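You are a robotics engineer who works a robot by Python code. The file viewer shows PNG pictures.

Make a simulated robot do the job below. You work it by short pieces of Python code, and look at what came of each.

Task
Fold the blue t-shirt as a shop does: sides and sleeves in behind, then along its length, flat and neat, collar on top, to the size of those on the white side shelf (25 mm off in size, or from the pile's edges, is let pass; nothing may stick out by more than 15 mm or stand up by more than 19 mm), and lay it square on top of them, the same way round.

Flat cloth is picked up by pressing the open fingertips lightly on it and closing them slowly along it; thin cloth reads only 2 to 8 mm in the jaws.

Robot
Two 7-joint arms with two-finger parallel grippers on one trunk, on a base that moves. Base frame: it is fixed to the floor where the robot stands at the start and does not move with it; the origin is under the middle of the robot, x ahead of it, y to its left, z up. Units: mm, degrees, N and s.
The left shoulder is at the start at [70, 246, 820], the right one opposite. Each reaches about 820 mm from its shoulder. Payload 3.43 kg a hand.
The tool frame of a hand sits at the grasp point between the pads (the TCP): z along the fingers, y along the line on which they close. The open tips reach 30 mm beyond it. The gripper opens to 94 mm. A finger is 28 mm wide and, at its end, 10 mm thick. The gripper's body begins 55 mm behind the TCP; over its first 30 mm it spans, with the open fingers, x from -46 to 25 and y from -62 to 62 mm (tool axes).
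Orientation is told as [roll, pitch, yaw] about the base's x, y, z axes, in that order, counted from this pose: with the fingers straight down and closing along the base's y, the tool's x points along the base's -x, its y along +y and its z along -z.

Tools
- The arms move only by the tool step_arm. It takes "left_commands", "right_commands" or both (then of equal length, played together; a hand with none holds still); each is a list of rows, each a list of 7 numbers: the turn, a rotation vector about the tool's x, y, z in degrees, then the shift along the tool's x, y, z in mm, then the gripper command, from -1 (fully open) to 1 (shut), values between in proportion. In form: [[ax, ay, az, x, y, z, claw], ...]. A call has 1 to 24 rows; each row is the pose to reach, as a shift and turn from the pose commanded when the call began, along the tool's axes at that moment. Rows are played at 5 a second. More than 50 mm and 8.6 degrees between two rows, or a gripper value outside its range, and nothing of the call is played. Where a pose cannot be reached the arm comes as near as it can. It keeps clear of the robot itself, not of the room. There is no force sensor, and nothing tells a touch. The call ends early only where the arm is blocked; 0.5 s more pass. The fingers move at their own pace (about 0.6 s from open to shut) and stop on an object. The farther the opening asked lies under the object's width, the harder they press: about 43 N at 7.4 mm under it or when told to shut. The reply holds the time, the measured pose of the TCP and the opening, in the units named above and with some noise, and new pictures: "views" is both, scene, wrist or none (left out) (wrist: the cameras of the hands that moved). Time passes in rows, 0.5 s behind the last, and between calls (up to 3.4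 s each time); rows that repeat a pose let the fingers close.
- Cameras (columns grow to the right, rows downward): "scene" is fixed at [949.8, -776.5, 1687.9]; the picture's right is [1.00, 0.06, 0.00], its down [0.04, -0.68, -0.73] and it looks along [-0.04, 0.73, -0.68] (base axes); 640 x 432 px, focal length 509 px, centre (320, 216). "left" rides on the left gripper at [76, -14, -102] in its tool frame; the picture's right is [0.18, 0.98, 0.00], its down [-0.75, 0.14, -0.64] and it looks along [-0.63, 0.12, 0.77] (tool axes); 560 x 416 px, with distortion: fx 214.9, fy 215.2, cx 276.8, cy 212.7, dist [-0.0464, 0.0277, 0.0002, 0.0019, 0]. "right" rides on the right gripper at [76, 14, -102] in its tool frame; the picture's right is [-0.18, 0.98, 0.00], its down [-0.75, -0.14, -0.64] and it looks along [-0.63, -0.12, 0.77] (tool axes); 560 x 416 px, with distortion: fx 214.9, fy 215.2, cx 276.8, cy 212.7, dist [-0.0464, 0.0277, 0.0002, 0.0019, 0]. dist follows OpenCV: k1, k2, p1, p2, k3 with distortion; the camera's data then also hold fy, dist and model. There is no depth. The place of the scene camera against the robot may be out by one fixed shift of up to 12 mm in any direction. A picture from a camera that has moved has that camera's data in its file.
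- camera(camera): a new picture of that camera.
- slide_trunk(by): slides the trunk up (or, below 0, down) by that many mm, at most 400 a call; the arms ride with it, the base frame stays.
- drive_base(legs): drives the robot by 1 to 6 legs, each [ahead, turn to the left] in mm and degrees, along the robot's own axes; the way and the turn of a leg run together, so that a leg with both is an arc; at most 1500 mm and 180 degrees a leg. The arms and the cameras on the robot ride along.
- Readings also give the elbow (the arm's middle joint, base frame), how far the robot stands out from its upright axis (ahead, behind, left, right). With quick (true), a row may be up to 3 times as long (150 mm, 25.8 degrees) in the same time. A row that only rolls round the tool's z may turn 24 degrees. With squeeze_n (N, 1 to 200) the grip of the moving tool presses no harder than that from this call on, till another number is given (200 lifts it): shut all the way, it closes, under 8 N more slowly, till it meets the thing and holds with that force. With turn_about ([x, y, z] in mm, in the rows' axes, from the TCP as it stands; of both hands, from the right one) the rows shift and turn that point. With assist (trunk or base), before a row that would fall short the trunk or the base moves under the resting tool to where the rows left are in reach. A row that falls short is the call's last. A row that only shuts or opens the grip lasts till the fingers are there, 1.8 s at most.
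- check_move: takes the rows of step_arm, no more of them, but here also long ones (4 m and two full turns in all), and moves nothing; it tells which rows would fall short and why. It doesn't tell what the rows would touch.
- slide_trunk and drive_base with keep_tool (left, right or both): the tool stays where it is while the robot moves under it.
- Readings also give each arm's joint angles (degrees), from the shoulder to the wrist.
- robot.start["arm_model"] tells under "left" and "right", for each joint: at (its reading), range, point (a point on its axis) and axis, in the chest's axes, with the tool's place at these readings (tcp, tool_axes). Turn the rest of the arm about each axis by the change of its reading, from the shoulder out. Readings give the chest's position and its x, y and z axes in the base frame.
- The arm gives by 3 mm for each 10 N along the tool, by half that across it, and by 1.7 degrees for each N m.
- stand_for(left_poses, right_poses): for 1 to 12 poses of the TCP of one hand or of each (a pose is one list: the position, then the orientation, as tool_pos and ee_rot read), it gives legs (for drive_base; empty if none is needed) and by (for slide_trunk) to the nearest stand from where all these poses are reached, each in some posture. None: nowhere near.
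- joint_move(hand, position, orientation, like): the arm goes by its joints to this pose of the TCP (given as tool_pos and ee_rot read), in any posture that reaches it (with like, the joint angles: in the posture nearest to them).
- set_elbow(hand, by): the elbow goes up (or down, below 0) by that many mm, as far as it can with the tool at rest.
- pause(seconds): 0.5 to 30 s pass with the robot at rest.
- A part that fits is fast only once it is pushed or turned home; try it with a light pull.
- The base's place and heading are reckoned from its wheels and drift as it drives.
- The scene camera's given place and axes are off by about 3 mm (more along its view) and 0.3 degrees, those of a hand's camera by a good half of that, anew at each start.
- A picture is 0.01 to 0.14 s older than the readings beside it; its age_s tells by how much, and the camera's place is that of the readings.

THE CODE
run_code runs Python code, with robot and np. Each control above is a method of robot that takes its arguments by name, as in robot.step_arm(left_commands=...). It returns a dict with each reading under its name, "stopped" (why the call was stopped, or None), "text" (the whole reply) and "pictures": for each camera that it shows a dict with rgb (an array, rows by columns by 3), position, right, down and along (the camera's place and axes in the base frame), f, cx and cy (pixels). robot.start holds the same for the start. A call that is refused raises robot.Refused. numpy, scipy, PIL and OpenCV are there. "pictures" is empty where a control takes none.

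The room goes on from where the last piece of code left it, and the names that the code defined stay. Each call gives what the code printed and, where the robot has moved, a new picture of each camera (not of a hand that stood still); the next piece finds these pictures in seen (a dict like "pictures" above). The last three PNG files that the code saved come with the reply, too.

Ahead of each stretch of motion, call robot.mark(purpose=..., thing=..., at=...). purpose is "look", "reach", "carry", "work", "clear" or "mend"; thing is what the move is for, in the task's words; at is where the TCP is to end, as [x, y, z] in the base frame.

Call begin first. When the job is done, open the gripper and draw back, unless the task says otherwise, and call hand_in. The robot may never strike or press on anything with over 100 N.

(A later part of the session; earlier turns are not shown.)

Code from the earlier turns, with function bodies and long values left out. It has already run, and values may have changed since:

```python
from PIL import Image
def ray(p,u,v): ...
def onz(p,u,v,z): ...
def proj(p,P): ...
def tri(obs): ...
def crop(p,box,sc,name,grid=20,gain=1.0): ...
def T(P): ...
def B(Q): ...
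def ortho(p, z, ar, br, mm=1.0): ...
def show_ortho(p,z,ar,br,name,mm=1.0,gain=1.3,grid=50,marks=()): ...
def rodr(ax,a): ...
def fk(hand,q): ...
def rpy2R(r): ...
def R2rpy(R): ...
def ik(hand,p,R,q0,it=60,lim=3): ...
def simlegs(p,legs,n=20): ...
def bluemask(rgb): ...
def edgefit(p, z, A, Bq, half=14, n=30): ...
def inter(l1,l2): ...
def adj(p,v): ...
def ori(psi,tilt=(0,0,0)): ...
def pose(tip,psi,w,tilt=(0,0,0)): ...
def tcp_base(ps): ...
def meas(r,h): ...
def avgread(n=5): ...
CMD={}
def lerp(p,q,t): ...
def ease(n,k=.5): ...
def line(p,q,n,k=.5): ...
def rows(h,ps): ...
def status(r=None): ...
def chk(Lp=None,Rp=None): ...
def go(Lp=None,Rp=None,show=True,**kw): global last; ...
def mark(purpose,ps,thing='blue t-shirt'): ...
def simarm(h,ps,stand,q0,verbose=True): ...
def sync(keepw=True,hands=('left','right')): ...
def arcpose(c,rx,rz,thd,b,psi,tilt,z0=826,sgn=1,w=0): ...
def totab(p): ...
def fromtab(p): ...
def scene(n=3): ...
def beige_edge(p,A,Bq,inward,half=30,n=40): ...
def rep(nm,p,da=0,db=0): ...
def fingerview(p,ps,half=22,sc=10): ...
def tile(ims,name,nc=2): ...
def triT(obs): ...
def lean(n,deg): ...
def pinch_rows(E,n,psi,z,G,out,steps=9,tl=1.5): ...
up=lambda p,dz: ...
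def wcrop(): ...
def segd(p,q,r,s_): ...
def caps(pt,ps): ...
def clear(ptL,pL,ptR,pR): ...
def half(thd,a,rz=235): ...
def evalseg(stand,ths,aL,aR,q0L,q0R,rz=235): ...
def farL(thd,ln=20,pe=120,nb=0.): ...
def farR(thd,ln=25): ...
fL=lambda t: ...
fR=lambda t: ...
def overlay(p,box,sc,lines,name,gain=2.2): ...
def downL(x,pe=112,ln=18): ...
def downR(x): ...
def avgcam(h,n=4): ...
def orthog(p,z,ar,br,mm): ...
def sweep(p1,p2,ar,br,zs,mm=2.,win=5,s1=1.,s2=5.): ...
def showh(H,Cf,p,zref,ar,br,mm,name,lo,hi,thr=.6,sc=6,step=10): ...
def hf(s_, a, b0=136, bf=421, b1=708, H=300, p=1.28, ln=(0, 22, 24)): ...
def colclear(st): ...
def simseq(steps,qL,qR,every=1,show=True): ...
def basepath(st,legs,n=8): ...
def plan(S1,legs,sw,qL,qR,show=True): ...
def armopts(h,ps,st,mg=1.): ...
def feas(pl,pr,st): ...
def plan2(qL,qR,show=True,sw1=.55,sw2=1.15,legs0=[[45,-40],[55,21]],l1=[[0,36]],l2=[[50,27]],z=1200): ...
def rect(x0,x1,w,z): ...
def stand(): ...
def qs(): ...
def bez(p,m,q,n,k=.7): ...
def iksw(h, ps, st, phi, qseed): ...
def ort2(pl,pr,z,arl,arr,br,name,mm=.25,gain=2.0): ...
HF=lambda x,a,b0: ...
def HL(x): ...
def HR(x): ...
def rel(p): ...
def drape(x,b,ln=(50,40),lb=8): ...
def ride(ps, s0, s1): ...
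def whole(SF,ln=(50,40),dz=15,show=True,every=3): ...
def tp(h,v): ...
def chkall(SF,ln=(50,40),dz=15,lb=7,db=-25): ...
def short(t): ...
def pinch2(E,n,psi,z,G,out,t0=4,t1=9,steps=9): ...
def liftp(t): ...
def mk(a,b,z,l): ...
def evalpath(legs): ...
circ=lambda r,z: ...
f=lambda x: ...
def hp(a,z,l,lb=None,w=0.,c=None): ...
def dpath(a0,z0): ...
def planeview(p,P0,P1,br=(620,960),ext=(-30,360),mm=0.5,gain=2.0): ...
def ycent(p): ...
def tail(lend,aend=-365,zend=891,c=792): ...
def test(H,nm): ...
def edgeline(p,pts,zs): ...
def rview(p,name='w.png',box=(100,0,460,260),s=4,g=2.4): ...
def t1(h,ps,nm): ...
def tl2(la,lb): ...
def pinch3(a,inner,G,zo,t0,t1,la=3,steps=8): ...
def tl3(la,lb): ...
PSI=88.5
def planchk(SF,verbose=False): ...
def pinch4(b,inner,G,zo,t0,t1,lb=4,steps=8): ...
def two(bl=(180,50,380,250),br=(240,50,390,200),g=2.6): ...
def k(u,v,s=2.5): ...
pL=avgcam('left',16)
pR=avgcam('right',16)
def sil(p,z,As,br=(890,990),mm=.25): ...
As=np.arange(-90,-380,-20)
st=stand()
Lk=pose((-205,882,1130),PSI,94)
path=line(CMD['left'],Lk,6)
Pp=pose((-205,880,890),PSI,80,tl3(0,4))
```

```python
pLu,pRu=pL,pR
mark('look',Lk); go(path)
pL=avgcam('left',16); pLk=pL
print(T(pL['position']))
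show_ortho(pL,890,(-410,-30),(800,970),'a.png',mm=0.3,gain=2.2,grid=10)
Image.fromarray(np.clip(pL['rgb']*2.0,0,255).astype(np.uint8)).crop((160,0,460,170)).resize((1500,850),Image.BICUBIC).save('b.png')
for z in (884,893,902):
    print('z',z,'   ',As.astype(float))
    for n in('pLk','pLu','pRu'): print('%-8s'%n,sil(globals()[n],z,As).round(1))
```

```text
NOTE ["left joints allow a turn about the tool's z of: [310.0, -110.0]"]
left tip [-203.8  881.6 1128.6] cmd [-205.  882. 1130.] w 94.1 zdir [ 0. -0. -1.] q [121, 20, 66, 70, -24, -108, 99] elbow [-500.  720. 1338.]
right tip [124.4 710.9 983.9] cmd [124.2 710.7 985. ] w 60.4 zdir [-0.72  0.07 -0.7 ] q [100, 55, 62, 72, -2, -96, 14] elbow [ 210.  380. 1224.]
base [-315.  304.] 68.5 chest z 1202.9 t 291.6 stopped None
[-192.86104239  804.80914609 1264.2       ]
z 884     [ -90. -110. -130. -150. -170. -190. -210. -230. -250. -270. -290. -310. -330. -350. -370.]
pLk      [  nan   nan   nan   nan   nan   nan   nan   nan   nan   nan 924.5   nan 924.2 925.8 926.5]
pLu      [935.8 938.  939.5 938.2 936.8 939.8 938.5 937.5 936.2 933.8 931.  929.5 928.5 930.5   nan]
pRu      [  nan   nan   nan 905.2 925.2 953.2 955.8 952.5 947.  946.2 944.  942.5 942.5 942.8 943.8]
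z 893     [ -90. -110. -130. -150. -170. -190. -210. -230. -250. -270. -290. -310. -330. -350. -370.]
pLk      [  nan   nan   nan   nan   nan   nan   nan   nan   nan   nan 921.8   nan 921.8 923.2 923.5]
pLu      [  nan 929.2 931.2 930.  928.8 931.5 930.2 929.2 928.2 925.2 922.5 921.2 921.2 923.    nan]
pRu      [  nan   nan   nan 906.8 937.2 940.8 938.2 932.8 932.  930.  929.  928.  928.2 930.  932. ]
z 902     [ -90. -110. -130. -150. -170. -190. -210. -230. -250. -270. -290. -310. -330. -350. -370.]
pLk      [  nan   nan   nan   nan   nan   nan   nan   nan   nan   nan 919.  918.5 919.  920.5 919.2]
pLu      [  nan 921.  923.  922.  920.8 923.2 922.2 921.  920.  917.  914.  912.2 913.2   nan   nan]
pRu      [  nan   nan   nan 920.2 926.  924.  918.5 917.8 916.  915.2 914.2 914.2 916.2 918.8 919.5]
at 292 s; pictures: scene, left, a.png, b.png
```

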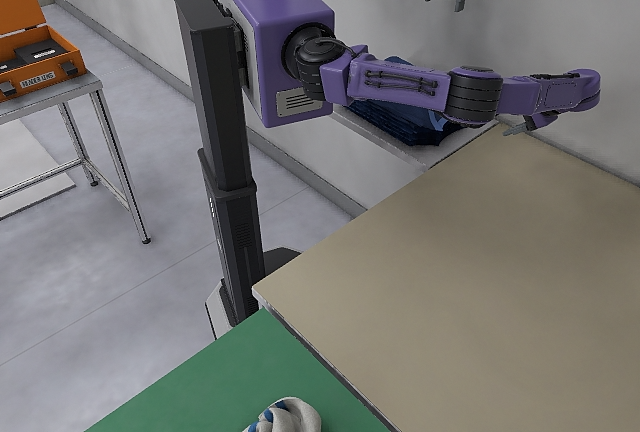

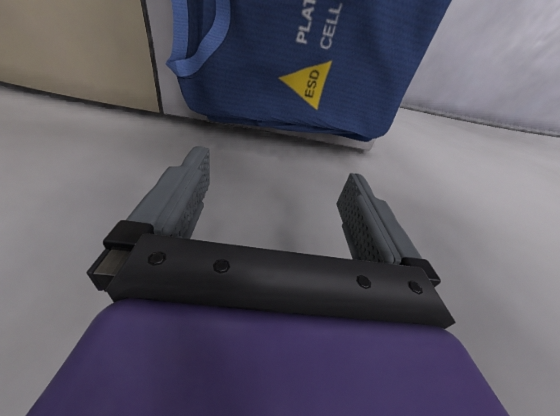

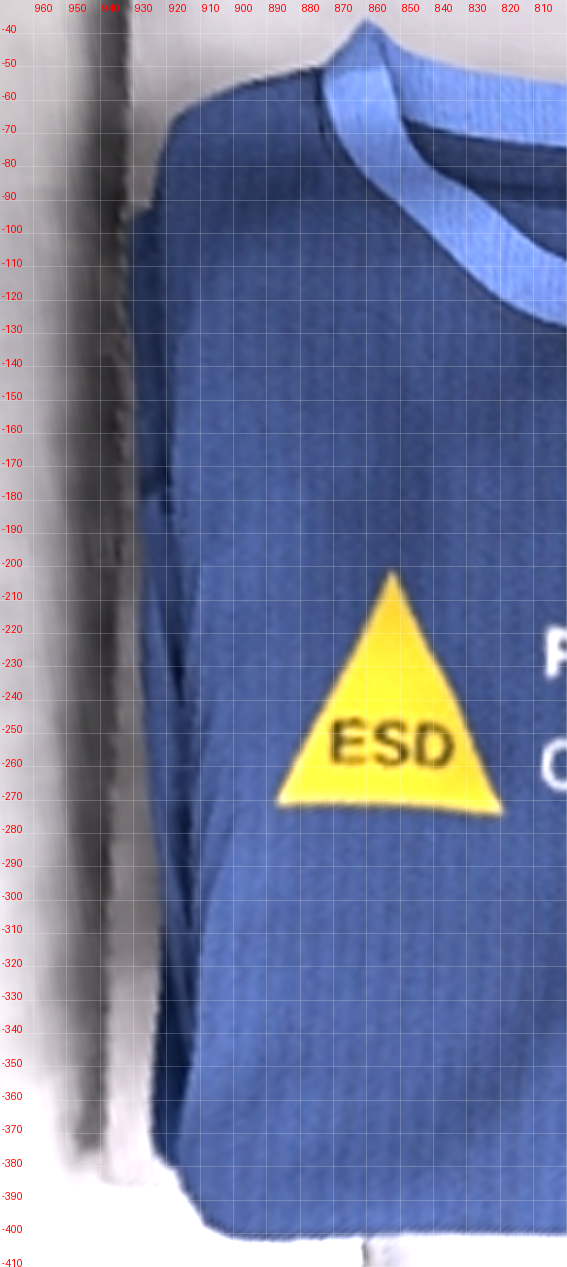

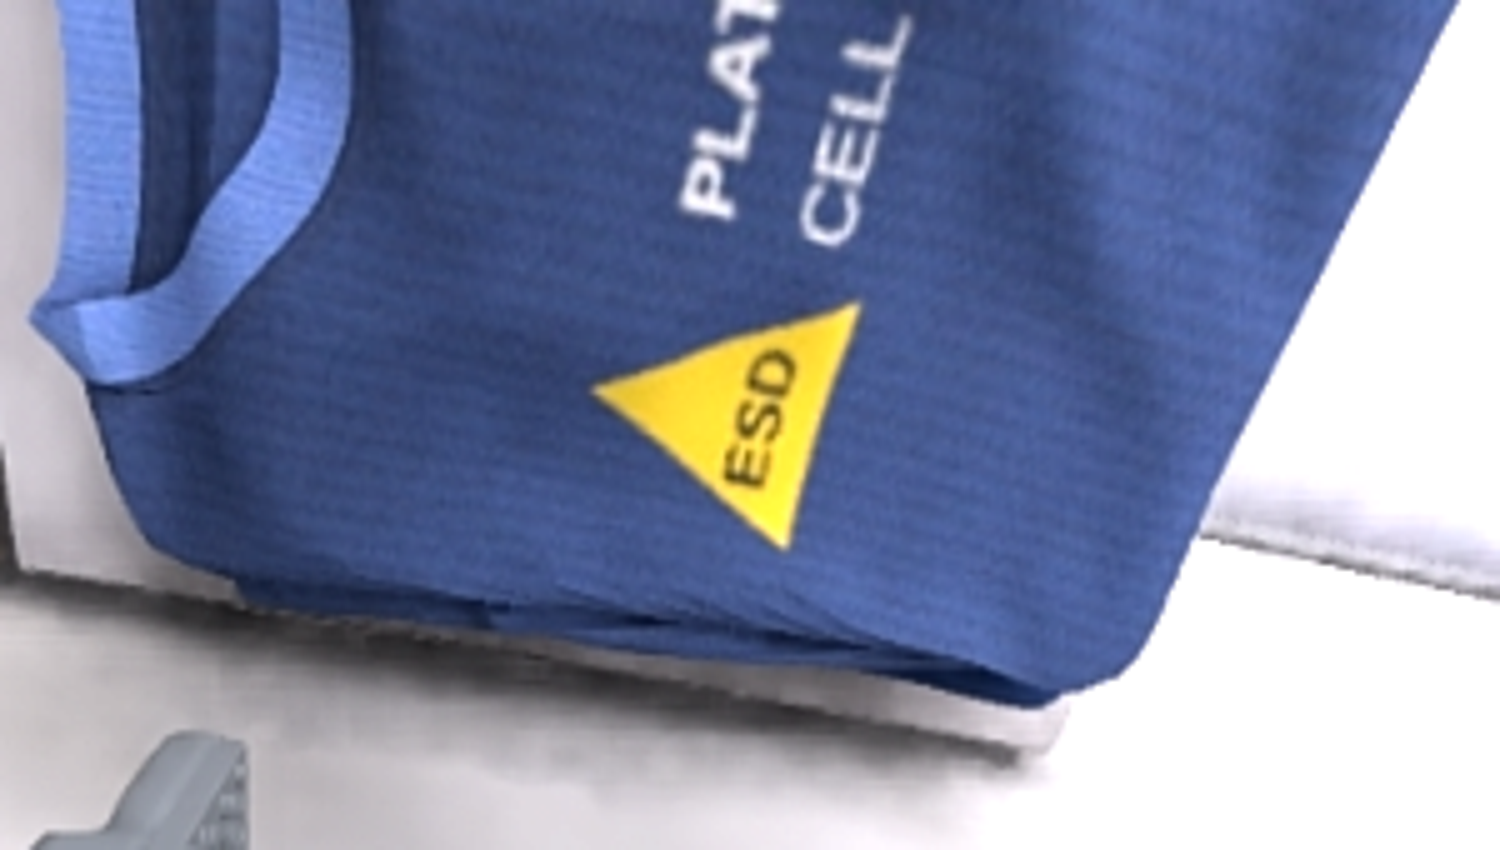

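```python
tl=tl3(0,8)
Q1=pose((-205,880,925),PSI,94,tl); Q2=pose((-205,882,888.5),PSI,94,tl); Q3=pose((-205,894,888.5),PSI,94,tl)
path=line(CMD['left'],Q1,8,.6)+line(Q1,Q2,4)
print(chk(path+line(Q2,Q3,4),None))
r=simseq([(l,CMD['right'],stand()) for l in path+[Q3]],*qs(),4); assert r[0][:,3].min()>5
mark('mend',Q3); go(path+line(Q2,Q3,4))
pR=avgcam('right',8); pL=avgcam('left',6)
ims=[Image.fromarray(np.clip(p['rgb']*2.6,0,255).astype(np.uint8)).crop((260,0,440,200)).resize((810,900),Image.BICUBIC) for p in (pRu,pR)]
tile(ims,'a.png',2)
Image.fromarray(np.clip(pL['rgb']*2.0,0,255).astype(np.uint8)).crop((0,0,560,280)).resize((1400,700),Image.BICUBIC).save('b.png')
```

```text
every row is in reach
None
0 [-205.  882. 1114.] [-315  304   68 1203] e0/0 d335 w14 c228 [120, 21, 66, 72, -27, -106, 98] [100, 54, 63, 71, -2, -96, 14]
4 [-205.  881.  995.] [-315  304   68 1203] e0/0 d306 w22 c228 [112, 23, 62, 83, -47, -87, 98] [100, 54, 63, 71, -2, -96, 14]
8 [-205.  880.  918.] [-315  304   68 1203] e0/0 d300 w26 c228 [105, 22, 58, 84, -59, -76, 99] [100, 54, 63, 71, -2, -96, 14]
12 [-205.  894.  888.] [-315  304   68 1203] e0/0 d304 w13 c228 [101, 21, 58, 79, -61, -74, 96] [100, 54, 63, 71, -2, -96, 14]
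NOTE ["left joints allow a turn about the tool's z of: [270.0, -120.0]"]
left tip [-203.   893.2  891.6] cmd [-205.   894.   888.5] w 94.1 zdir [ 0.    0.14 -0.99] q [101, 20, 58, 79, -61, -74, 96] elbow [-491.  752. 1241.]
right tip [125.  712.4 985.9] cmd [124.2 710.7 985. ] w 60.4 zdir [-0.72  0.07 -0.7 ] q [100, 55, 62, 72, -2, -96, 14] elbow [ 210.  380. 1224.]
base [-315.  304.] 68.5 chest z 1203.7 t 295.2 stopped None
at 298 s; pictures: scene, left, a.png, b.png
```

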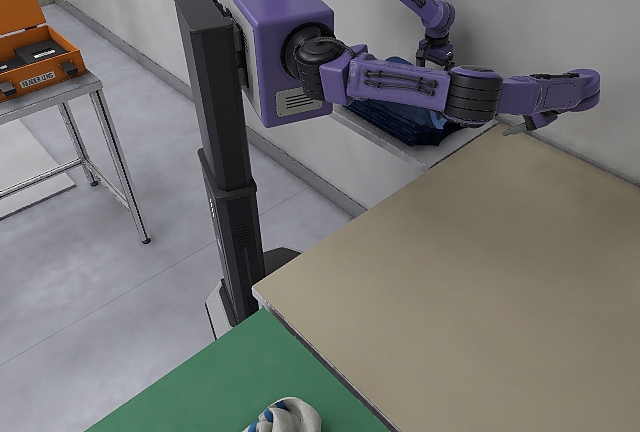

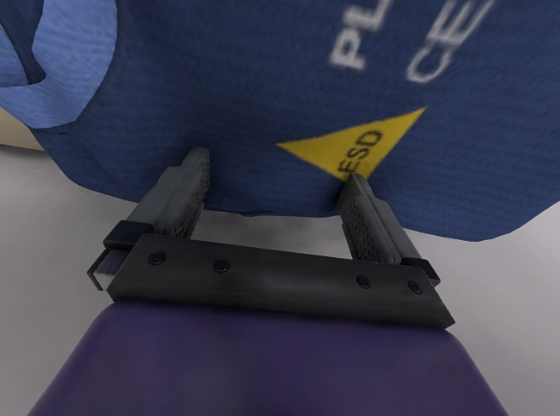

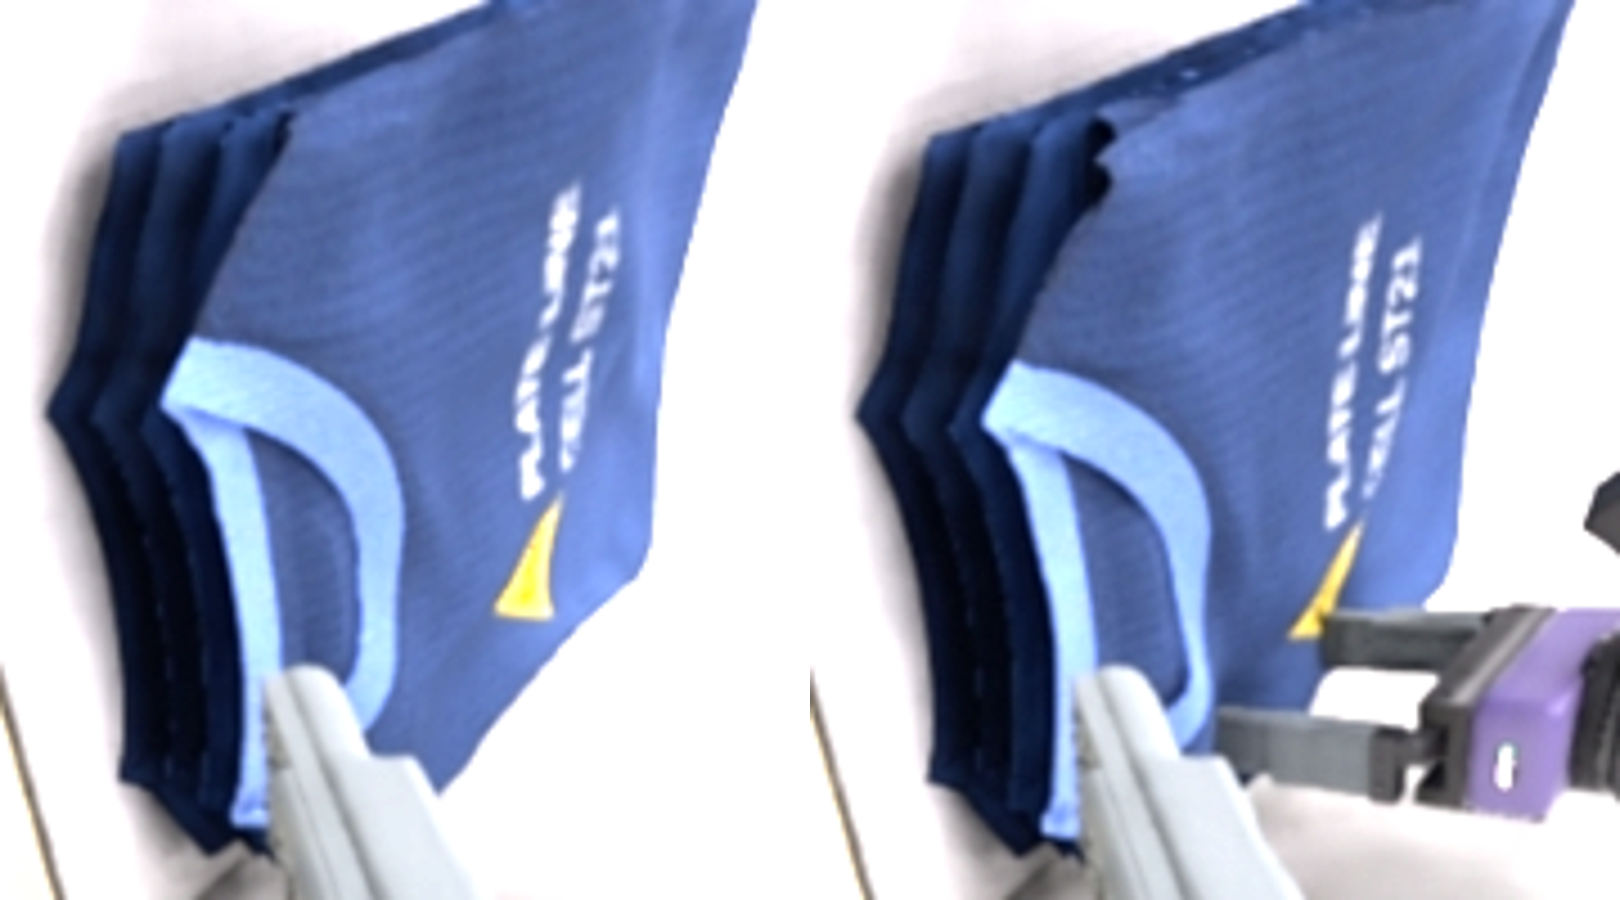

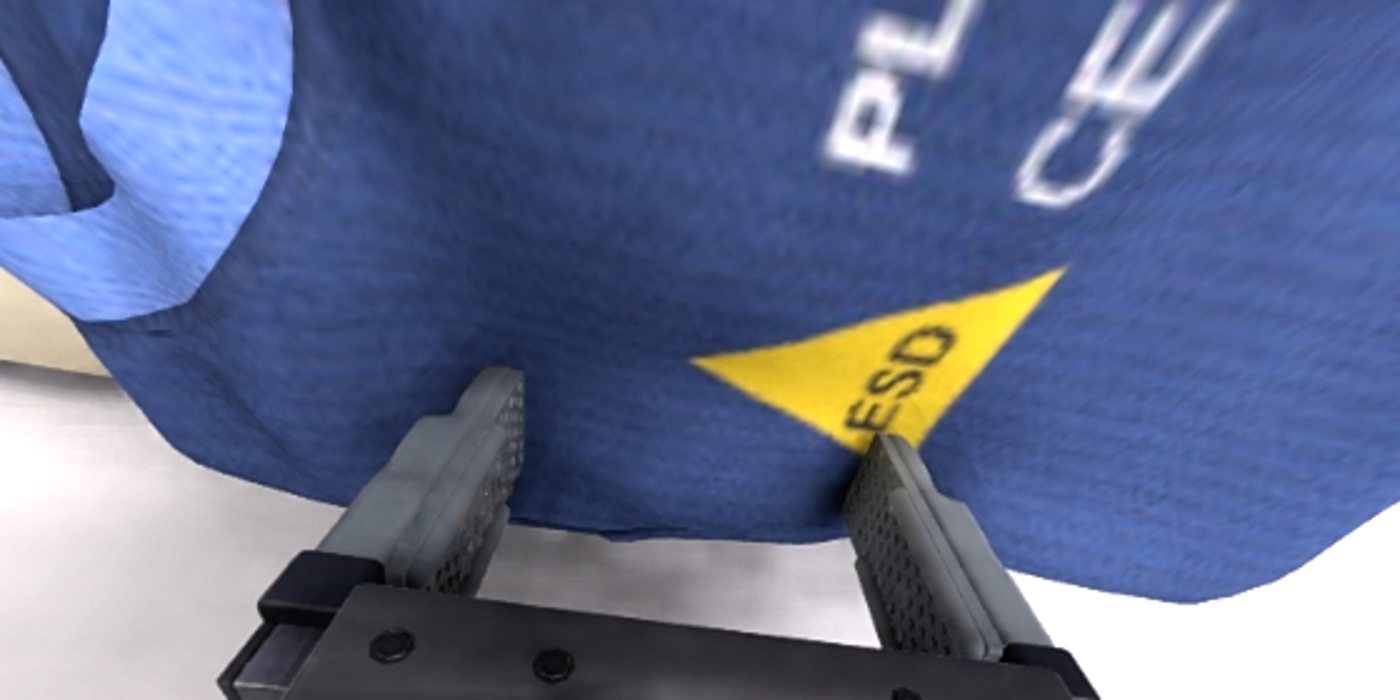

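```python
Q4=pose((-205,890,925),PSI,94,tl)
Lk2=pose((-205,880,1110),PSI,94)
path=line(Q3,Q4,3,.3)+line(Q4,Lk2,6,.5)
print(chk(path,None))
mark('clear',Lk2); go(path)
pL=avgcam('left',16); pR=avgcam('right',12); pLk2=pL
ims=[]
for p in (pLk,pLk2):
    show_ortho(p,890,(-410,-30),(800,970),'t.png',mm=0.3,gain=2.2,grid=10); ims.append(Image.open('t.png').copy())
tile(ims,'a.png',2)
Image.fromarray(np.clip(pL['rgb']*2.0,0,255).astype(np.uint8)).crop((160,0,460,170)).resize((1500,850),Image.BICUBIC).save('b.png')
rview(pR,'c.png',box=(260,0,440,200),s=6,g=2.6)
```

```text
every row is in reach
None
NOTE ["left joints allow a turn about the tool's z of: [310.0, -110.0]"]
left tip [-202.9  878.5 1110. ] cmd [-205.  880. 1110.] w 94.1 zdir [ 0.  0. -1.] q [120, 20, 66, 73, -27, -105, 99] elbow [-501.  724. 1335.]
right tip [125.1 713.  985.6] cmd [124.2 710.7 985. ] w 60.4 zdir [-0.72  0.07 -0.7 ] q [100, 55, 62, 72, -2, -96, 14] elbow [ 212.  378. 1227.]
base [-315.  304.] 68.5 chest z 1204.4 t 303.7 stopped None
at 304 s; pictures: scene, left, a.png, b.png, c.png
```

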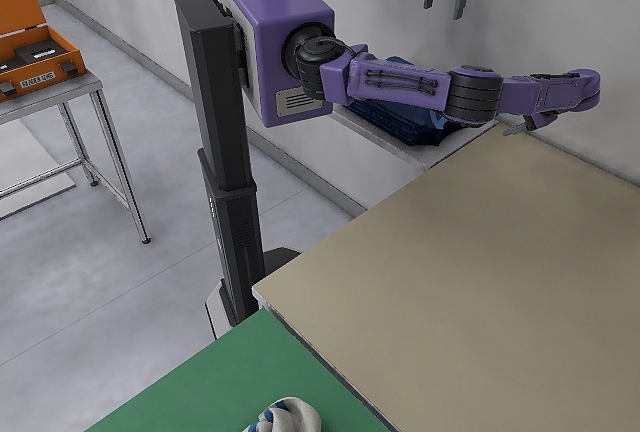

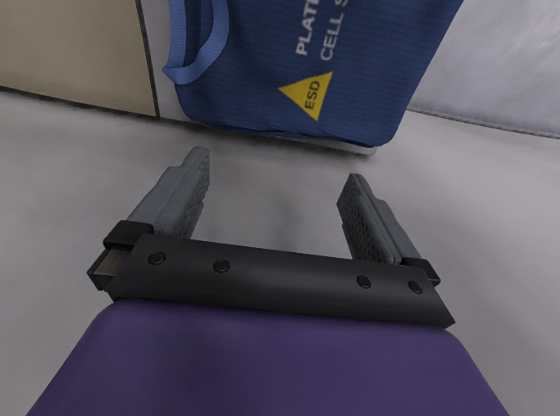

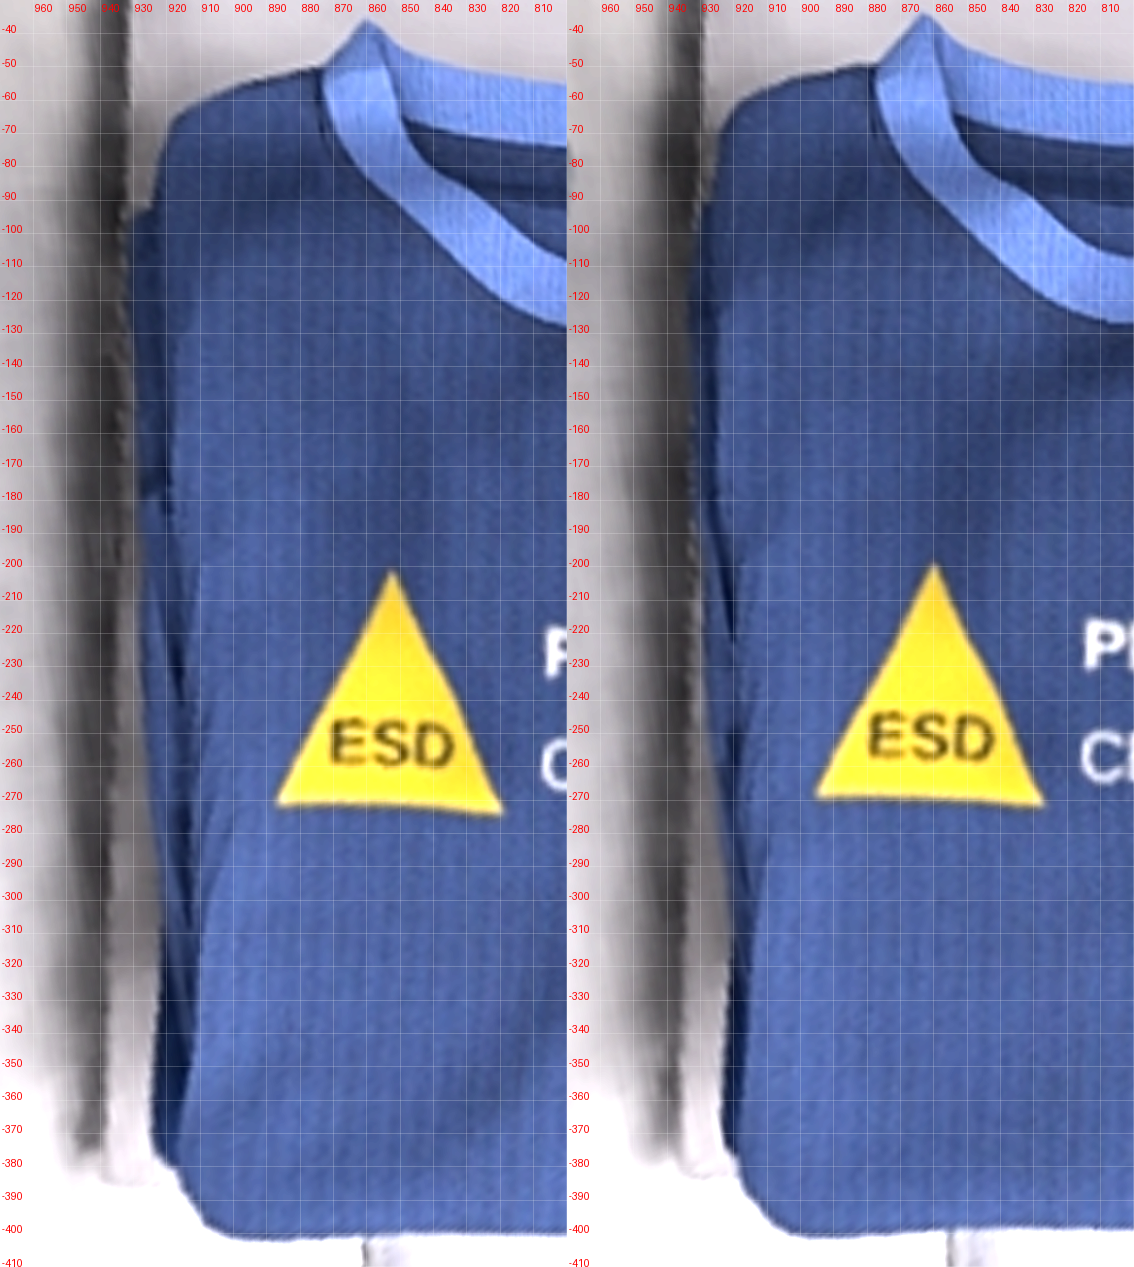

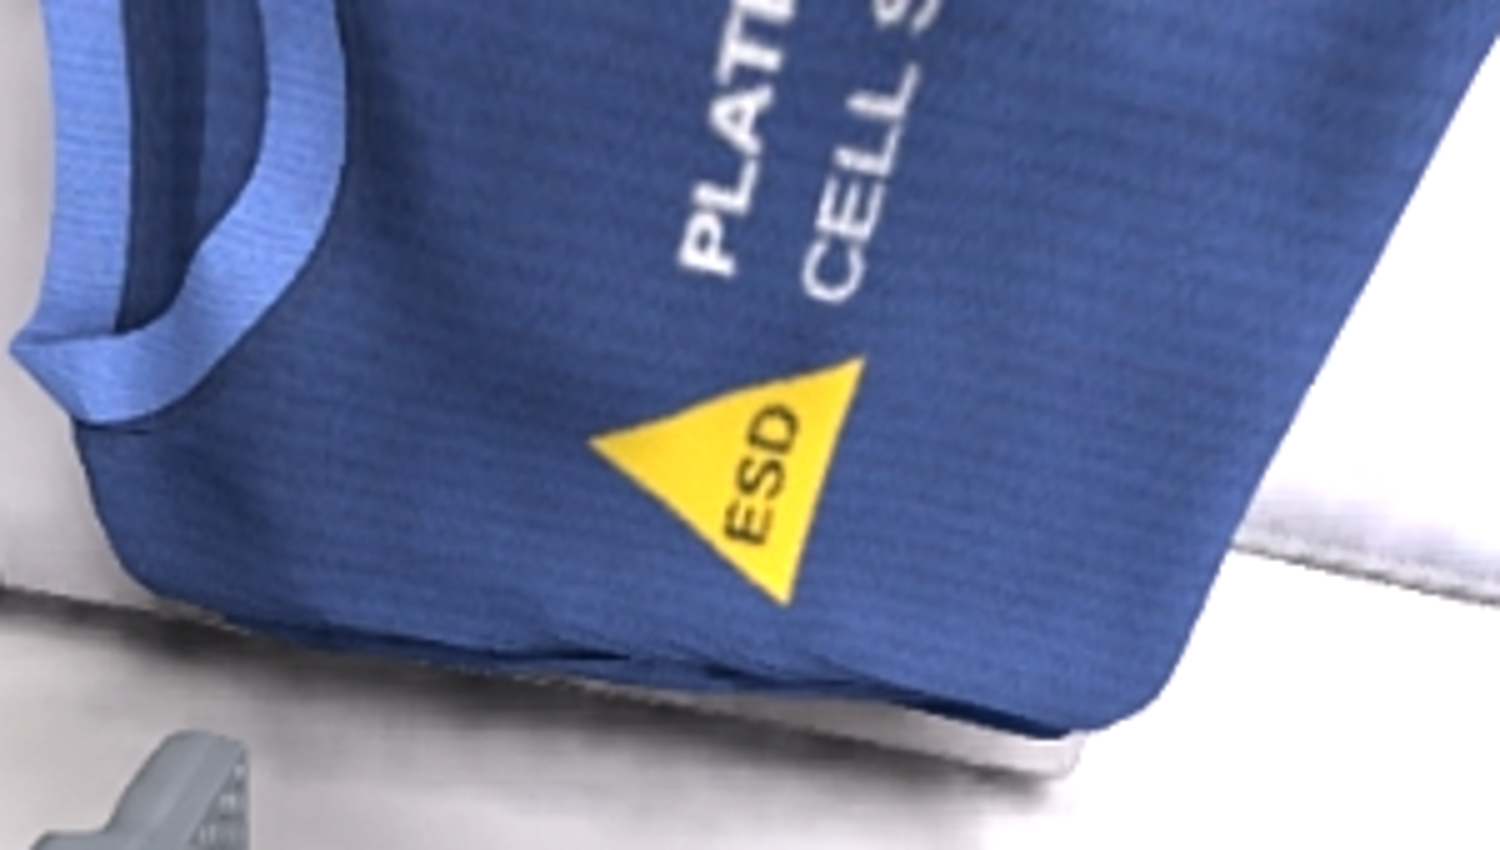

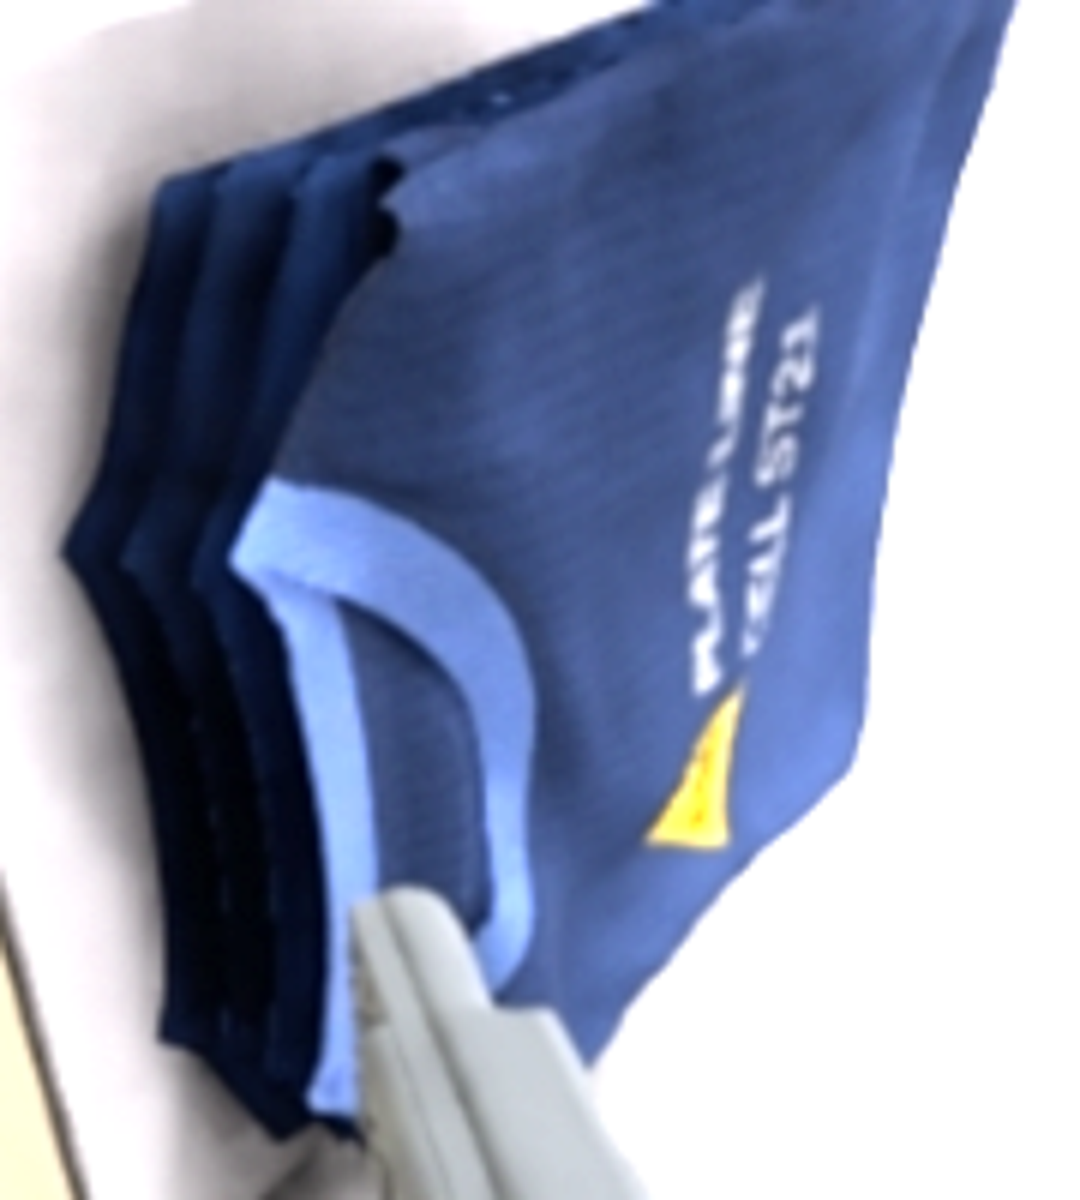

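```python
Lq=pose((-200,728,1075),PSI,94); Rq=(CMD['right'][0]+np.array([10,0,10.]),CMD['right'][1],94.)
Lb=line(CMD['left'],Lq,6); Rb=line(CMD['right'],Rq,6)
mark('clear',Lq); go(Lb,Rb)
pL=avgcam('left',20); pR=avgcam('right',20)
ar,br=(-410,-10),(640,940)
zs=np.arange(875,925,1.)
H,Cf=sweep(pL,pR,ar,br,zs,mm=1.,win=8,s1=1.3,s2=5)
showh(H,Cf,pL,902,ar,br,1.,'b.png',870,930,thr=.45,sc=4,step=10)
show_ortho(pL,898,(-440,20),(620,970),'a.png',mm=0.4,gain=2.0,grid=25)
show_ortho(pL,890,(-410,-20),(630,740),'c.png',mm=0.3,gain=2.4,grid=10)
```

```text
NOTE ["left joints allow a turn about the tool's z of: [340.0, -110.0]", "right joints allow a turn about the tool's z of: [180.0, -220.0]"]
left tip [-200.3  725.6 1075.2] cmd [-200.  728. 1075.] w 94.1 zdir [ 0.  0. -1.] q [127, 25, 66, 106, -32, -91, 117] elbow [-532.  711. 1359.]
right tip [134.8 711.5 995.6] cmd [134.2 710.7 995. ] w 94.1 zdir [-0.72  0.07 -0.69] q [101, 55, 63, 70, 0, -99, 15] elbow [ 211.  382. 1228.]
base [-315.  304.] 68.5 chest z 1202.9 t 305.6 stopped None
at 306 s; pictures: scene, right, left, b.png, a.png, c.png
```

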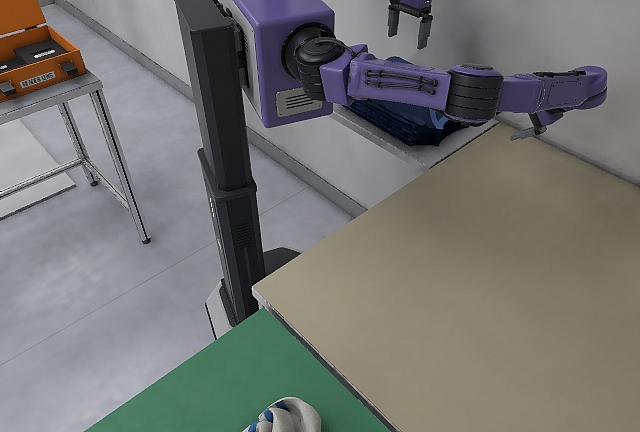

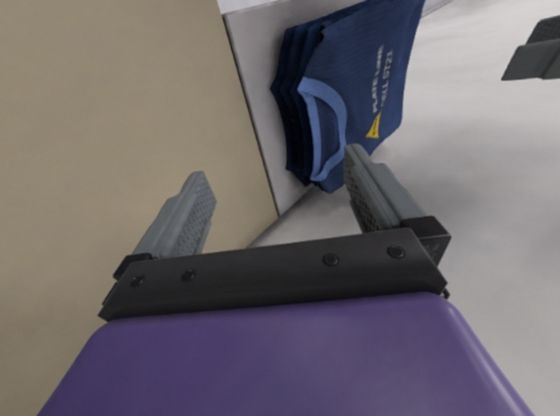

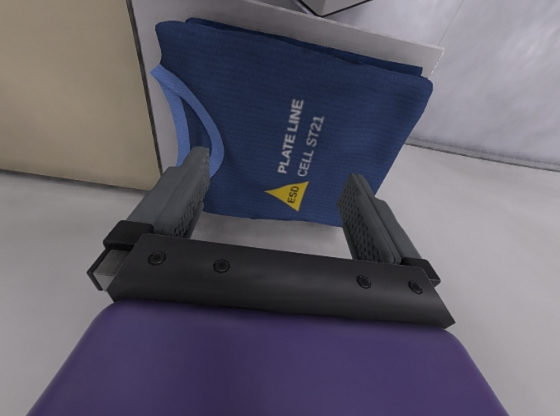

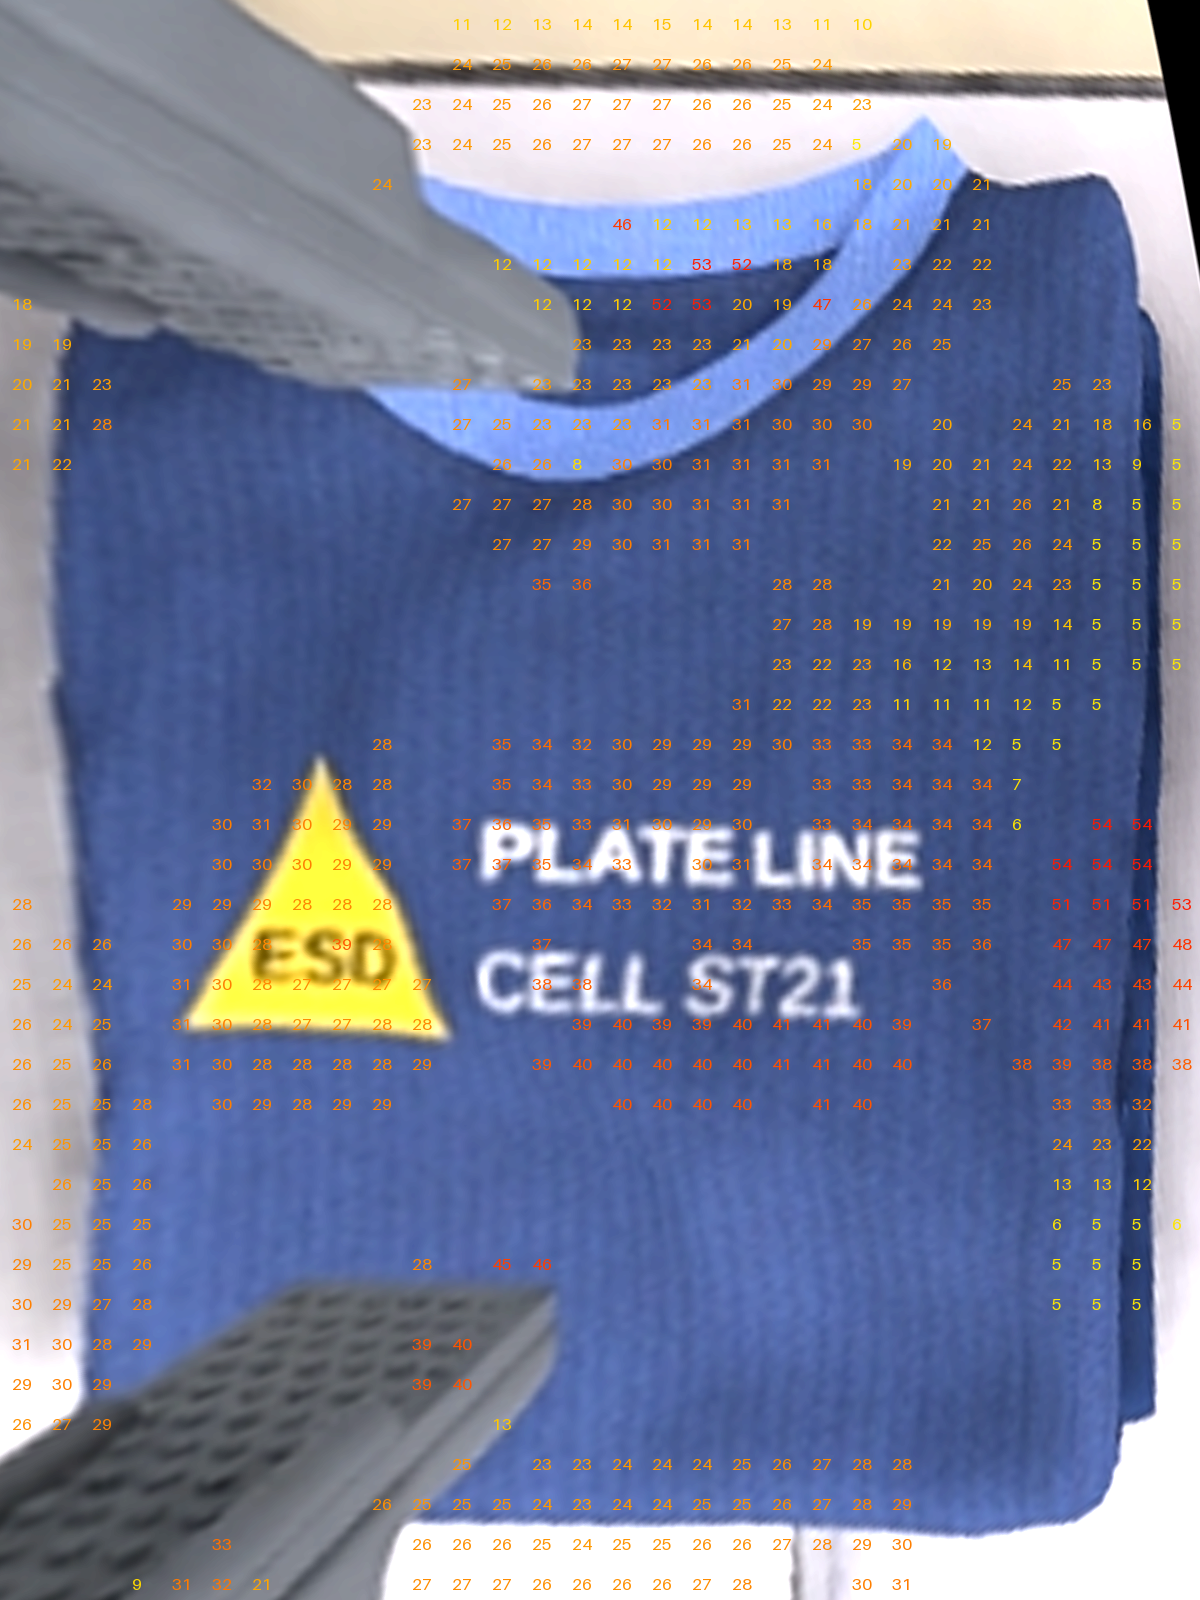

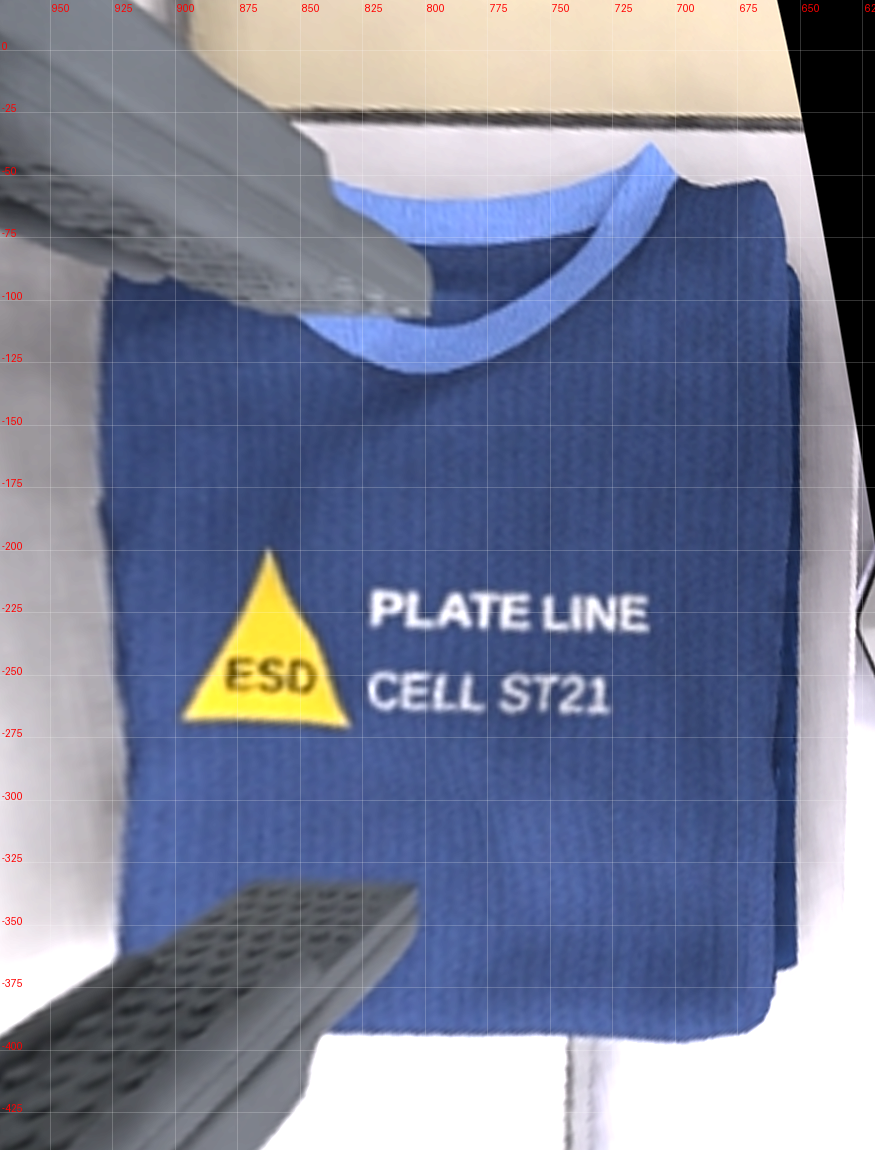

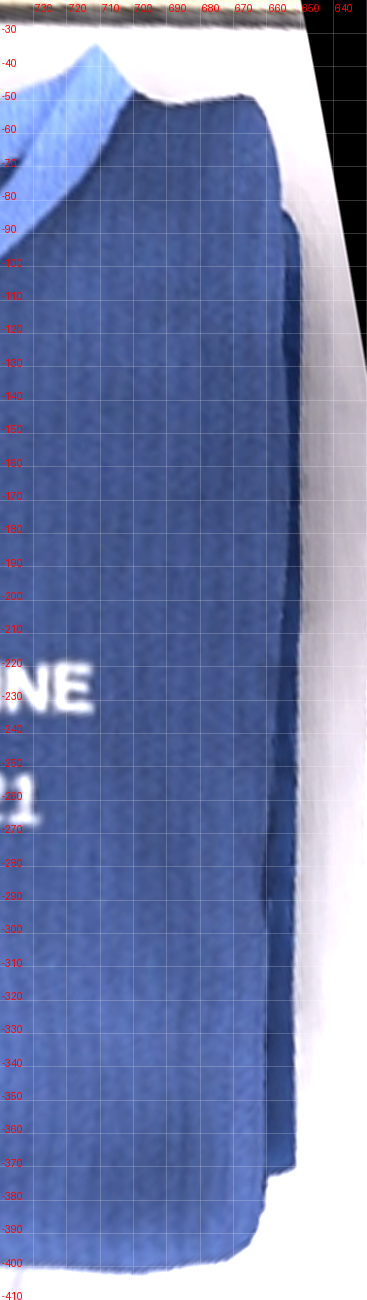

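```python
crop(pL,(140,5,220,85),10,'a.png',gain=2.4,grid=10)
crop(pR,(290,5,370,85),10,'b.png',gain=3.0,grid=10)
crop(pR,(280,140,360,205),10,'c.png',gain=3.0,grid=10)
print(triT([(pL,156,25),(pR,322,32)]))
```

```text
(array([-58.1, 660.3, 907.1]), [2.8, 2.8])
at 306 s; pictures: a.png, b.png, c.png
```

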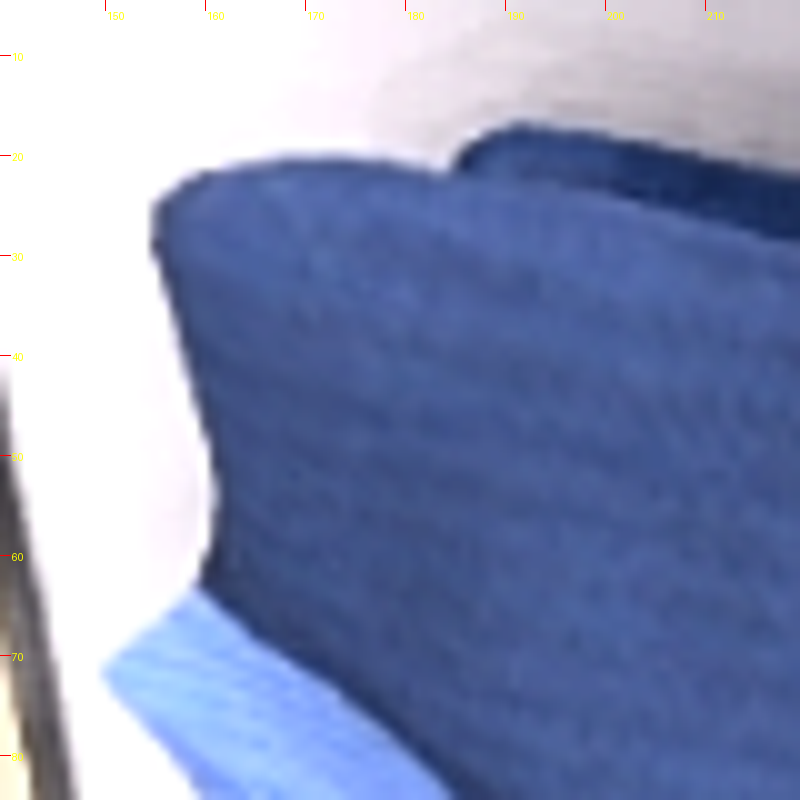

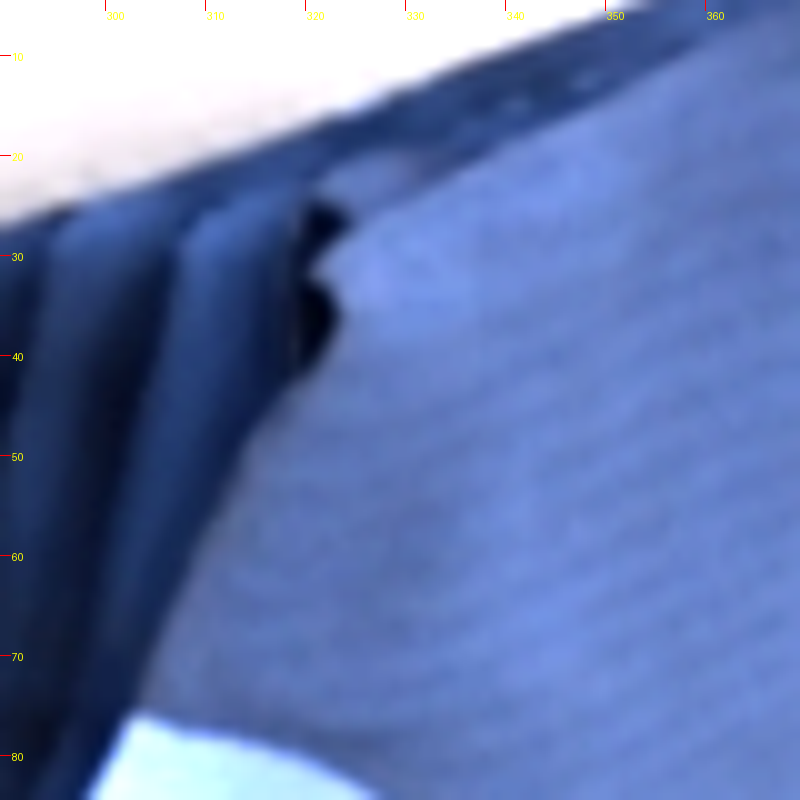

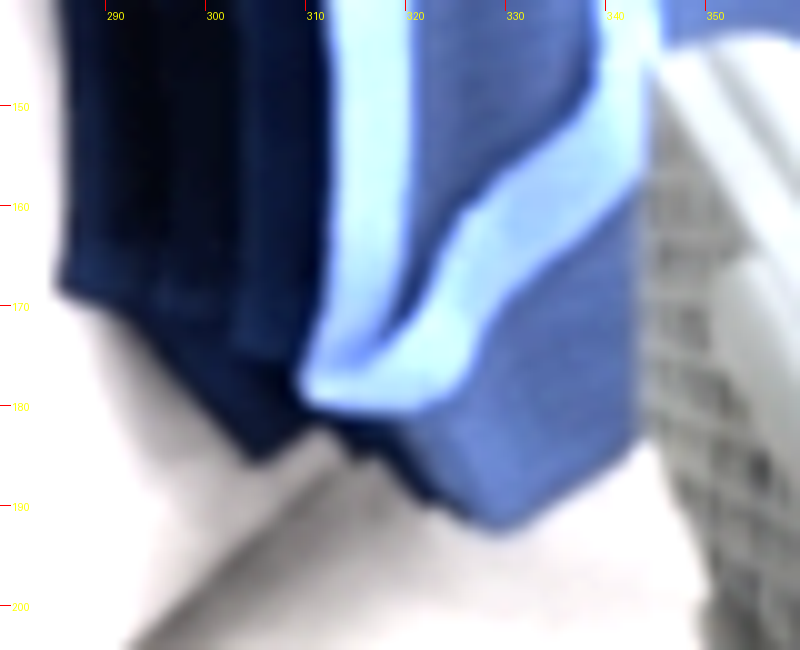

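Request:
hand_in()

```text
Handed in.
```

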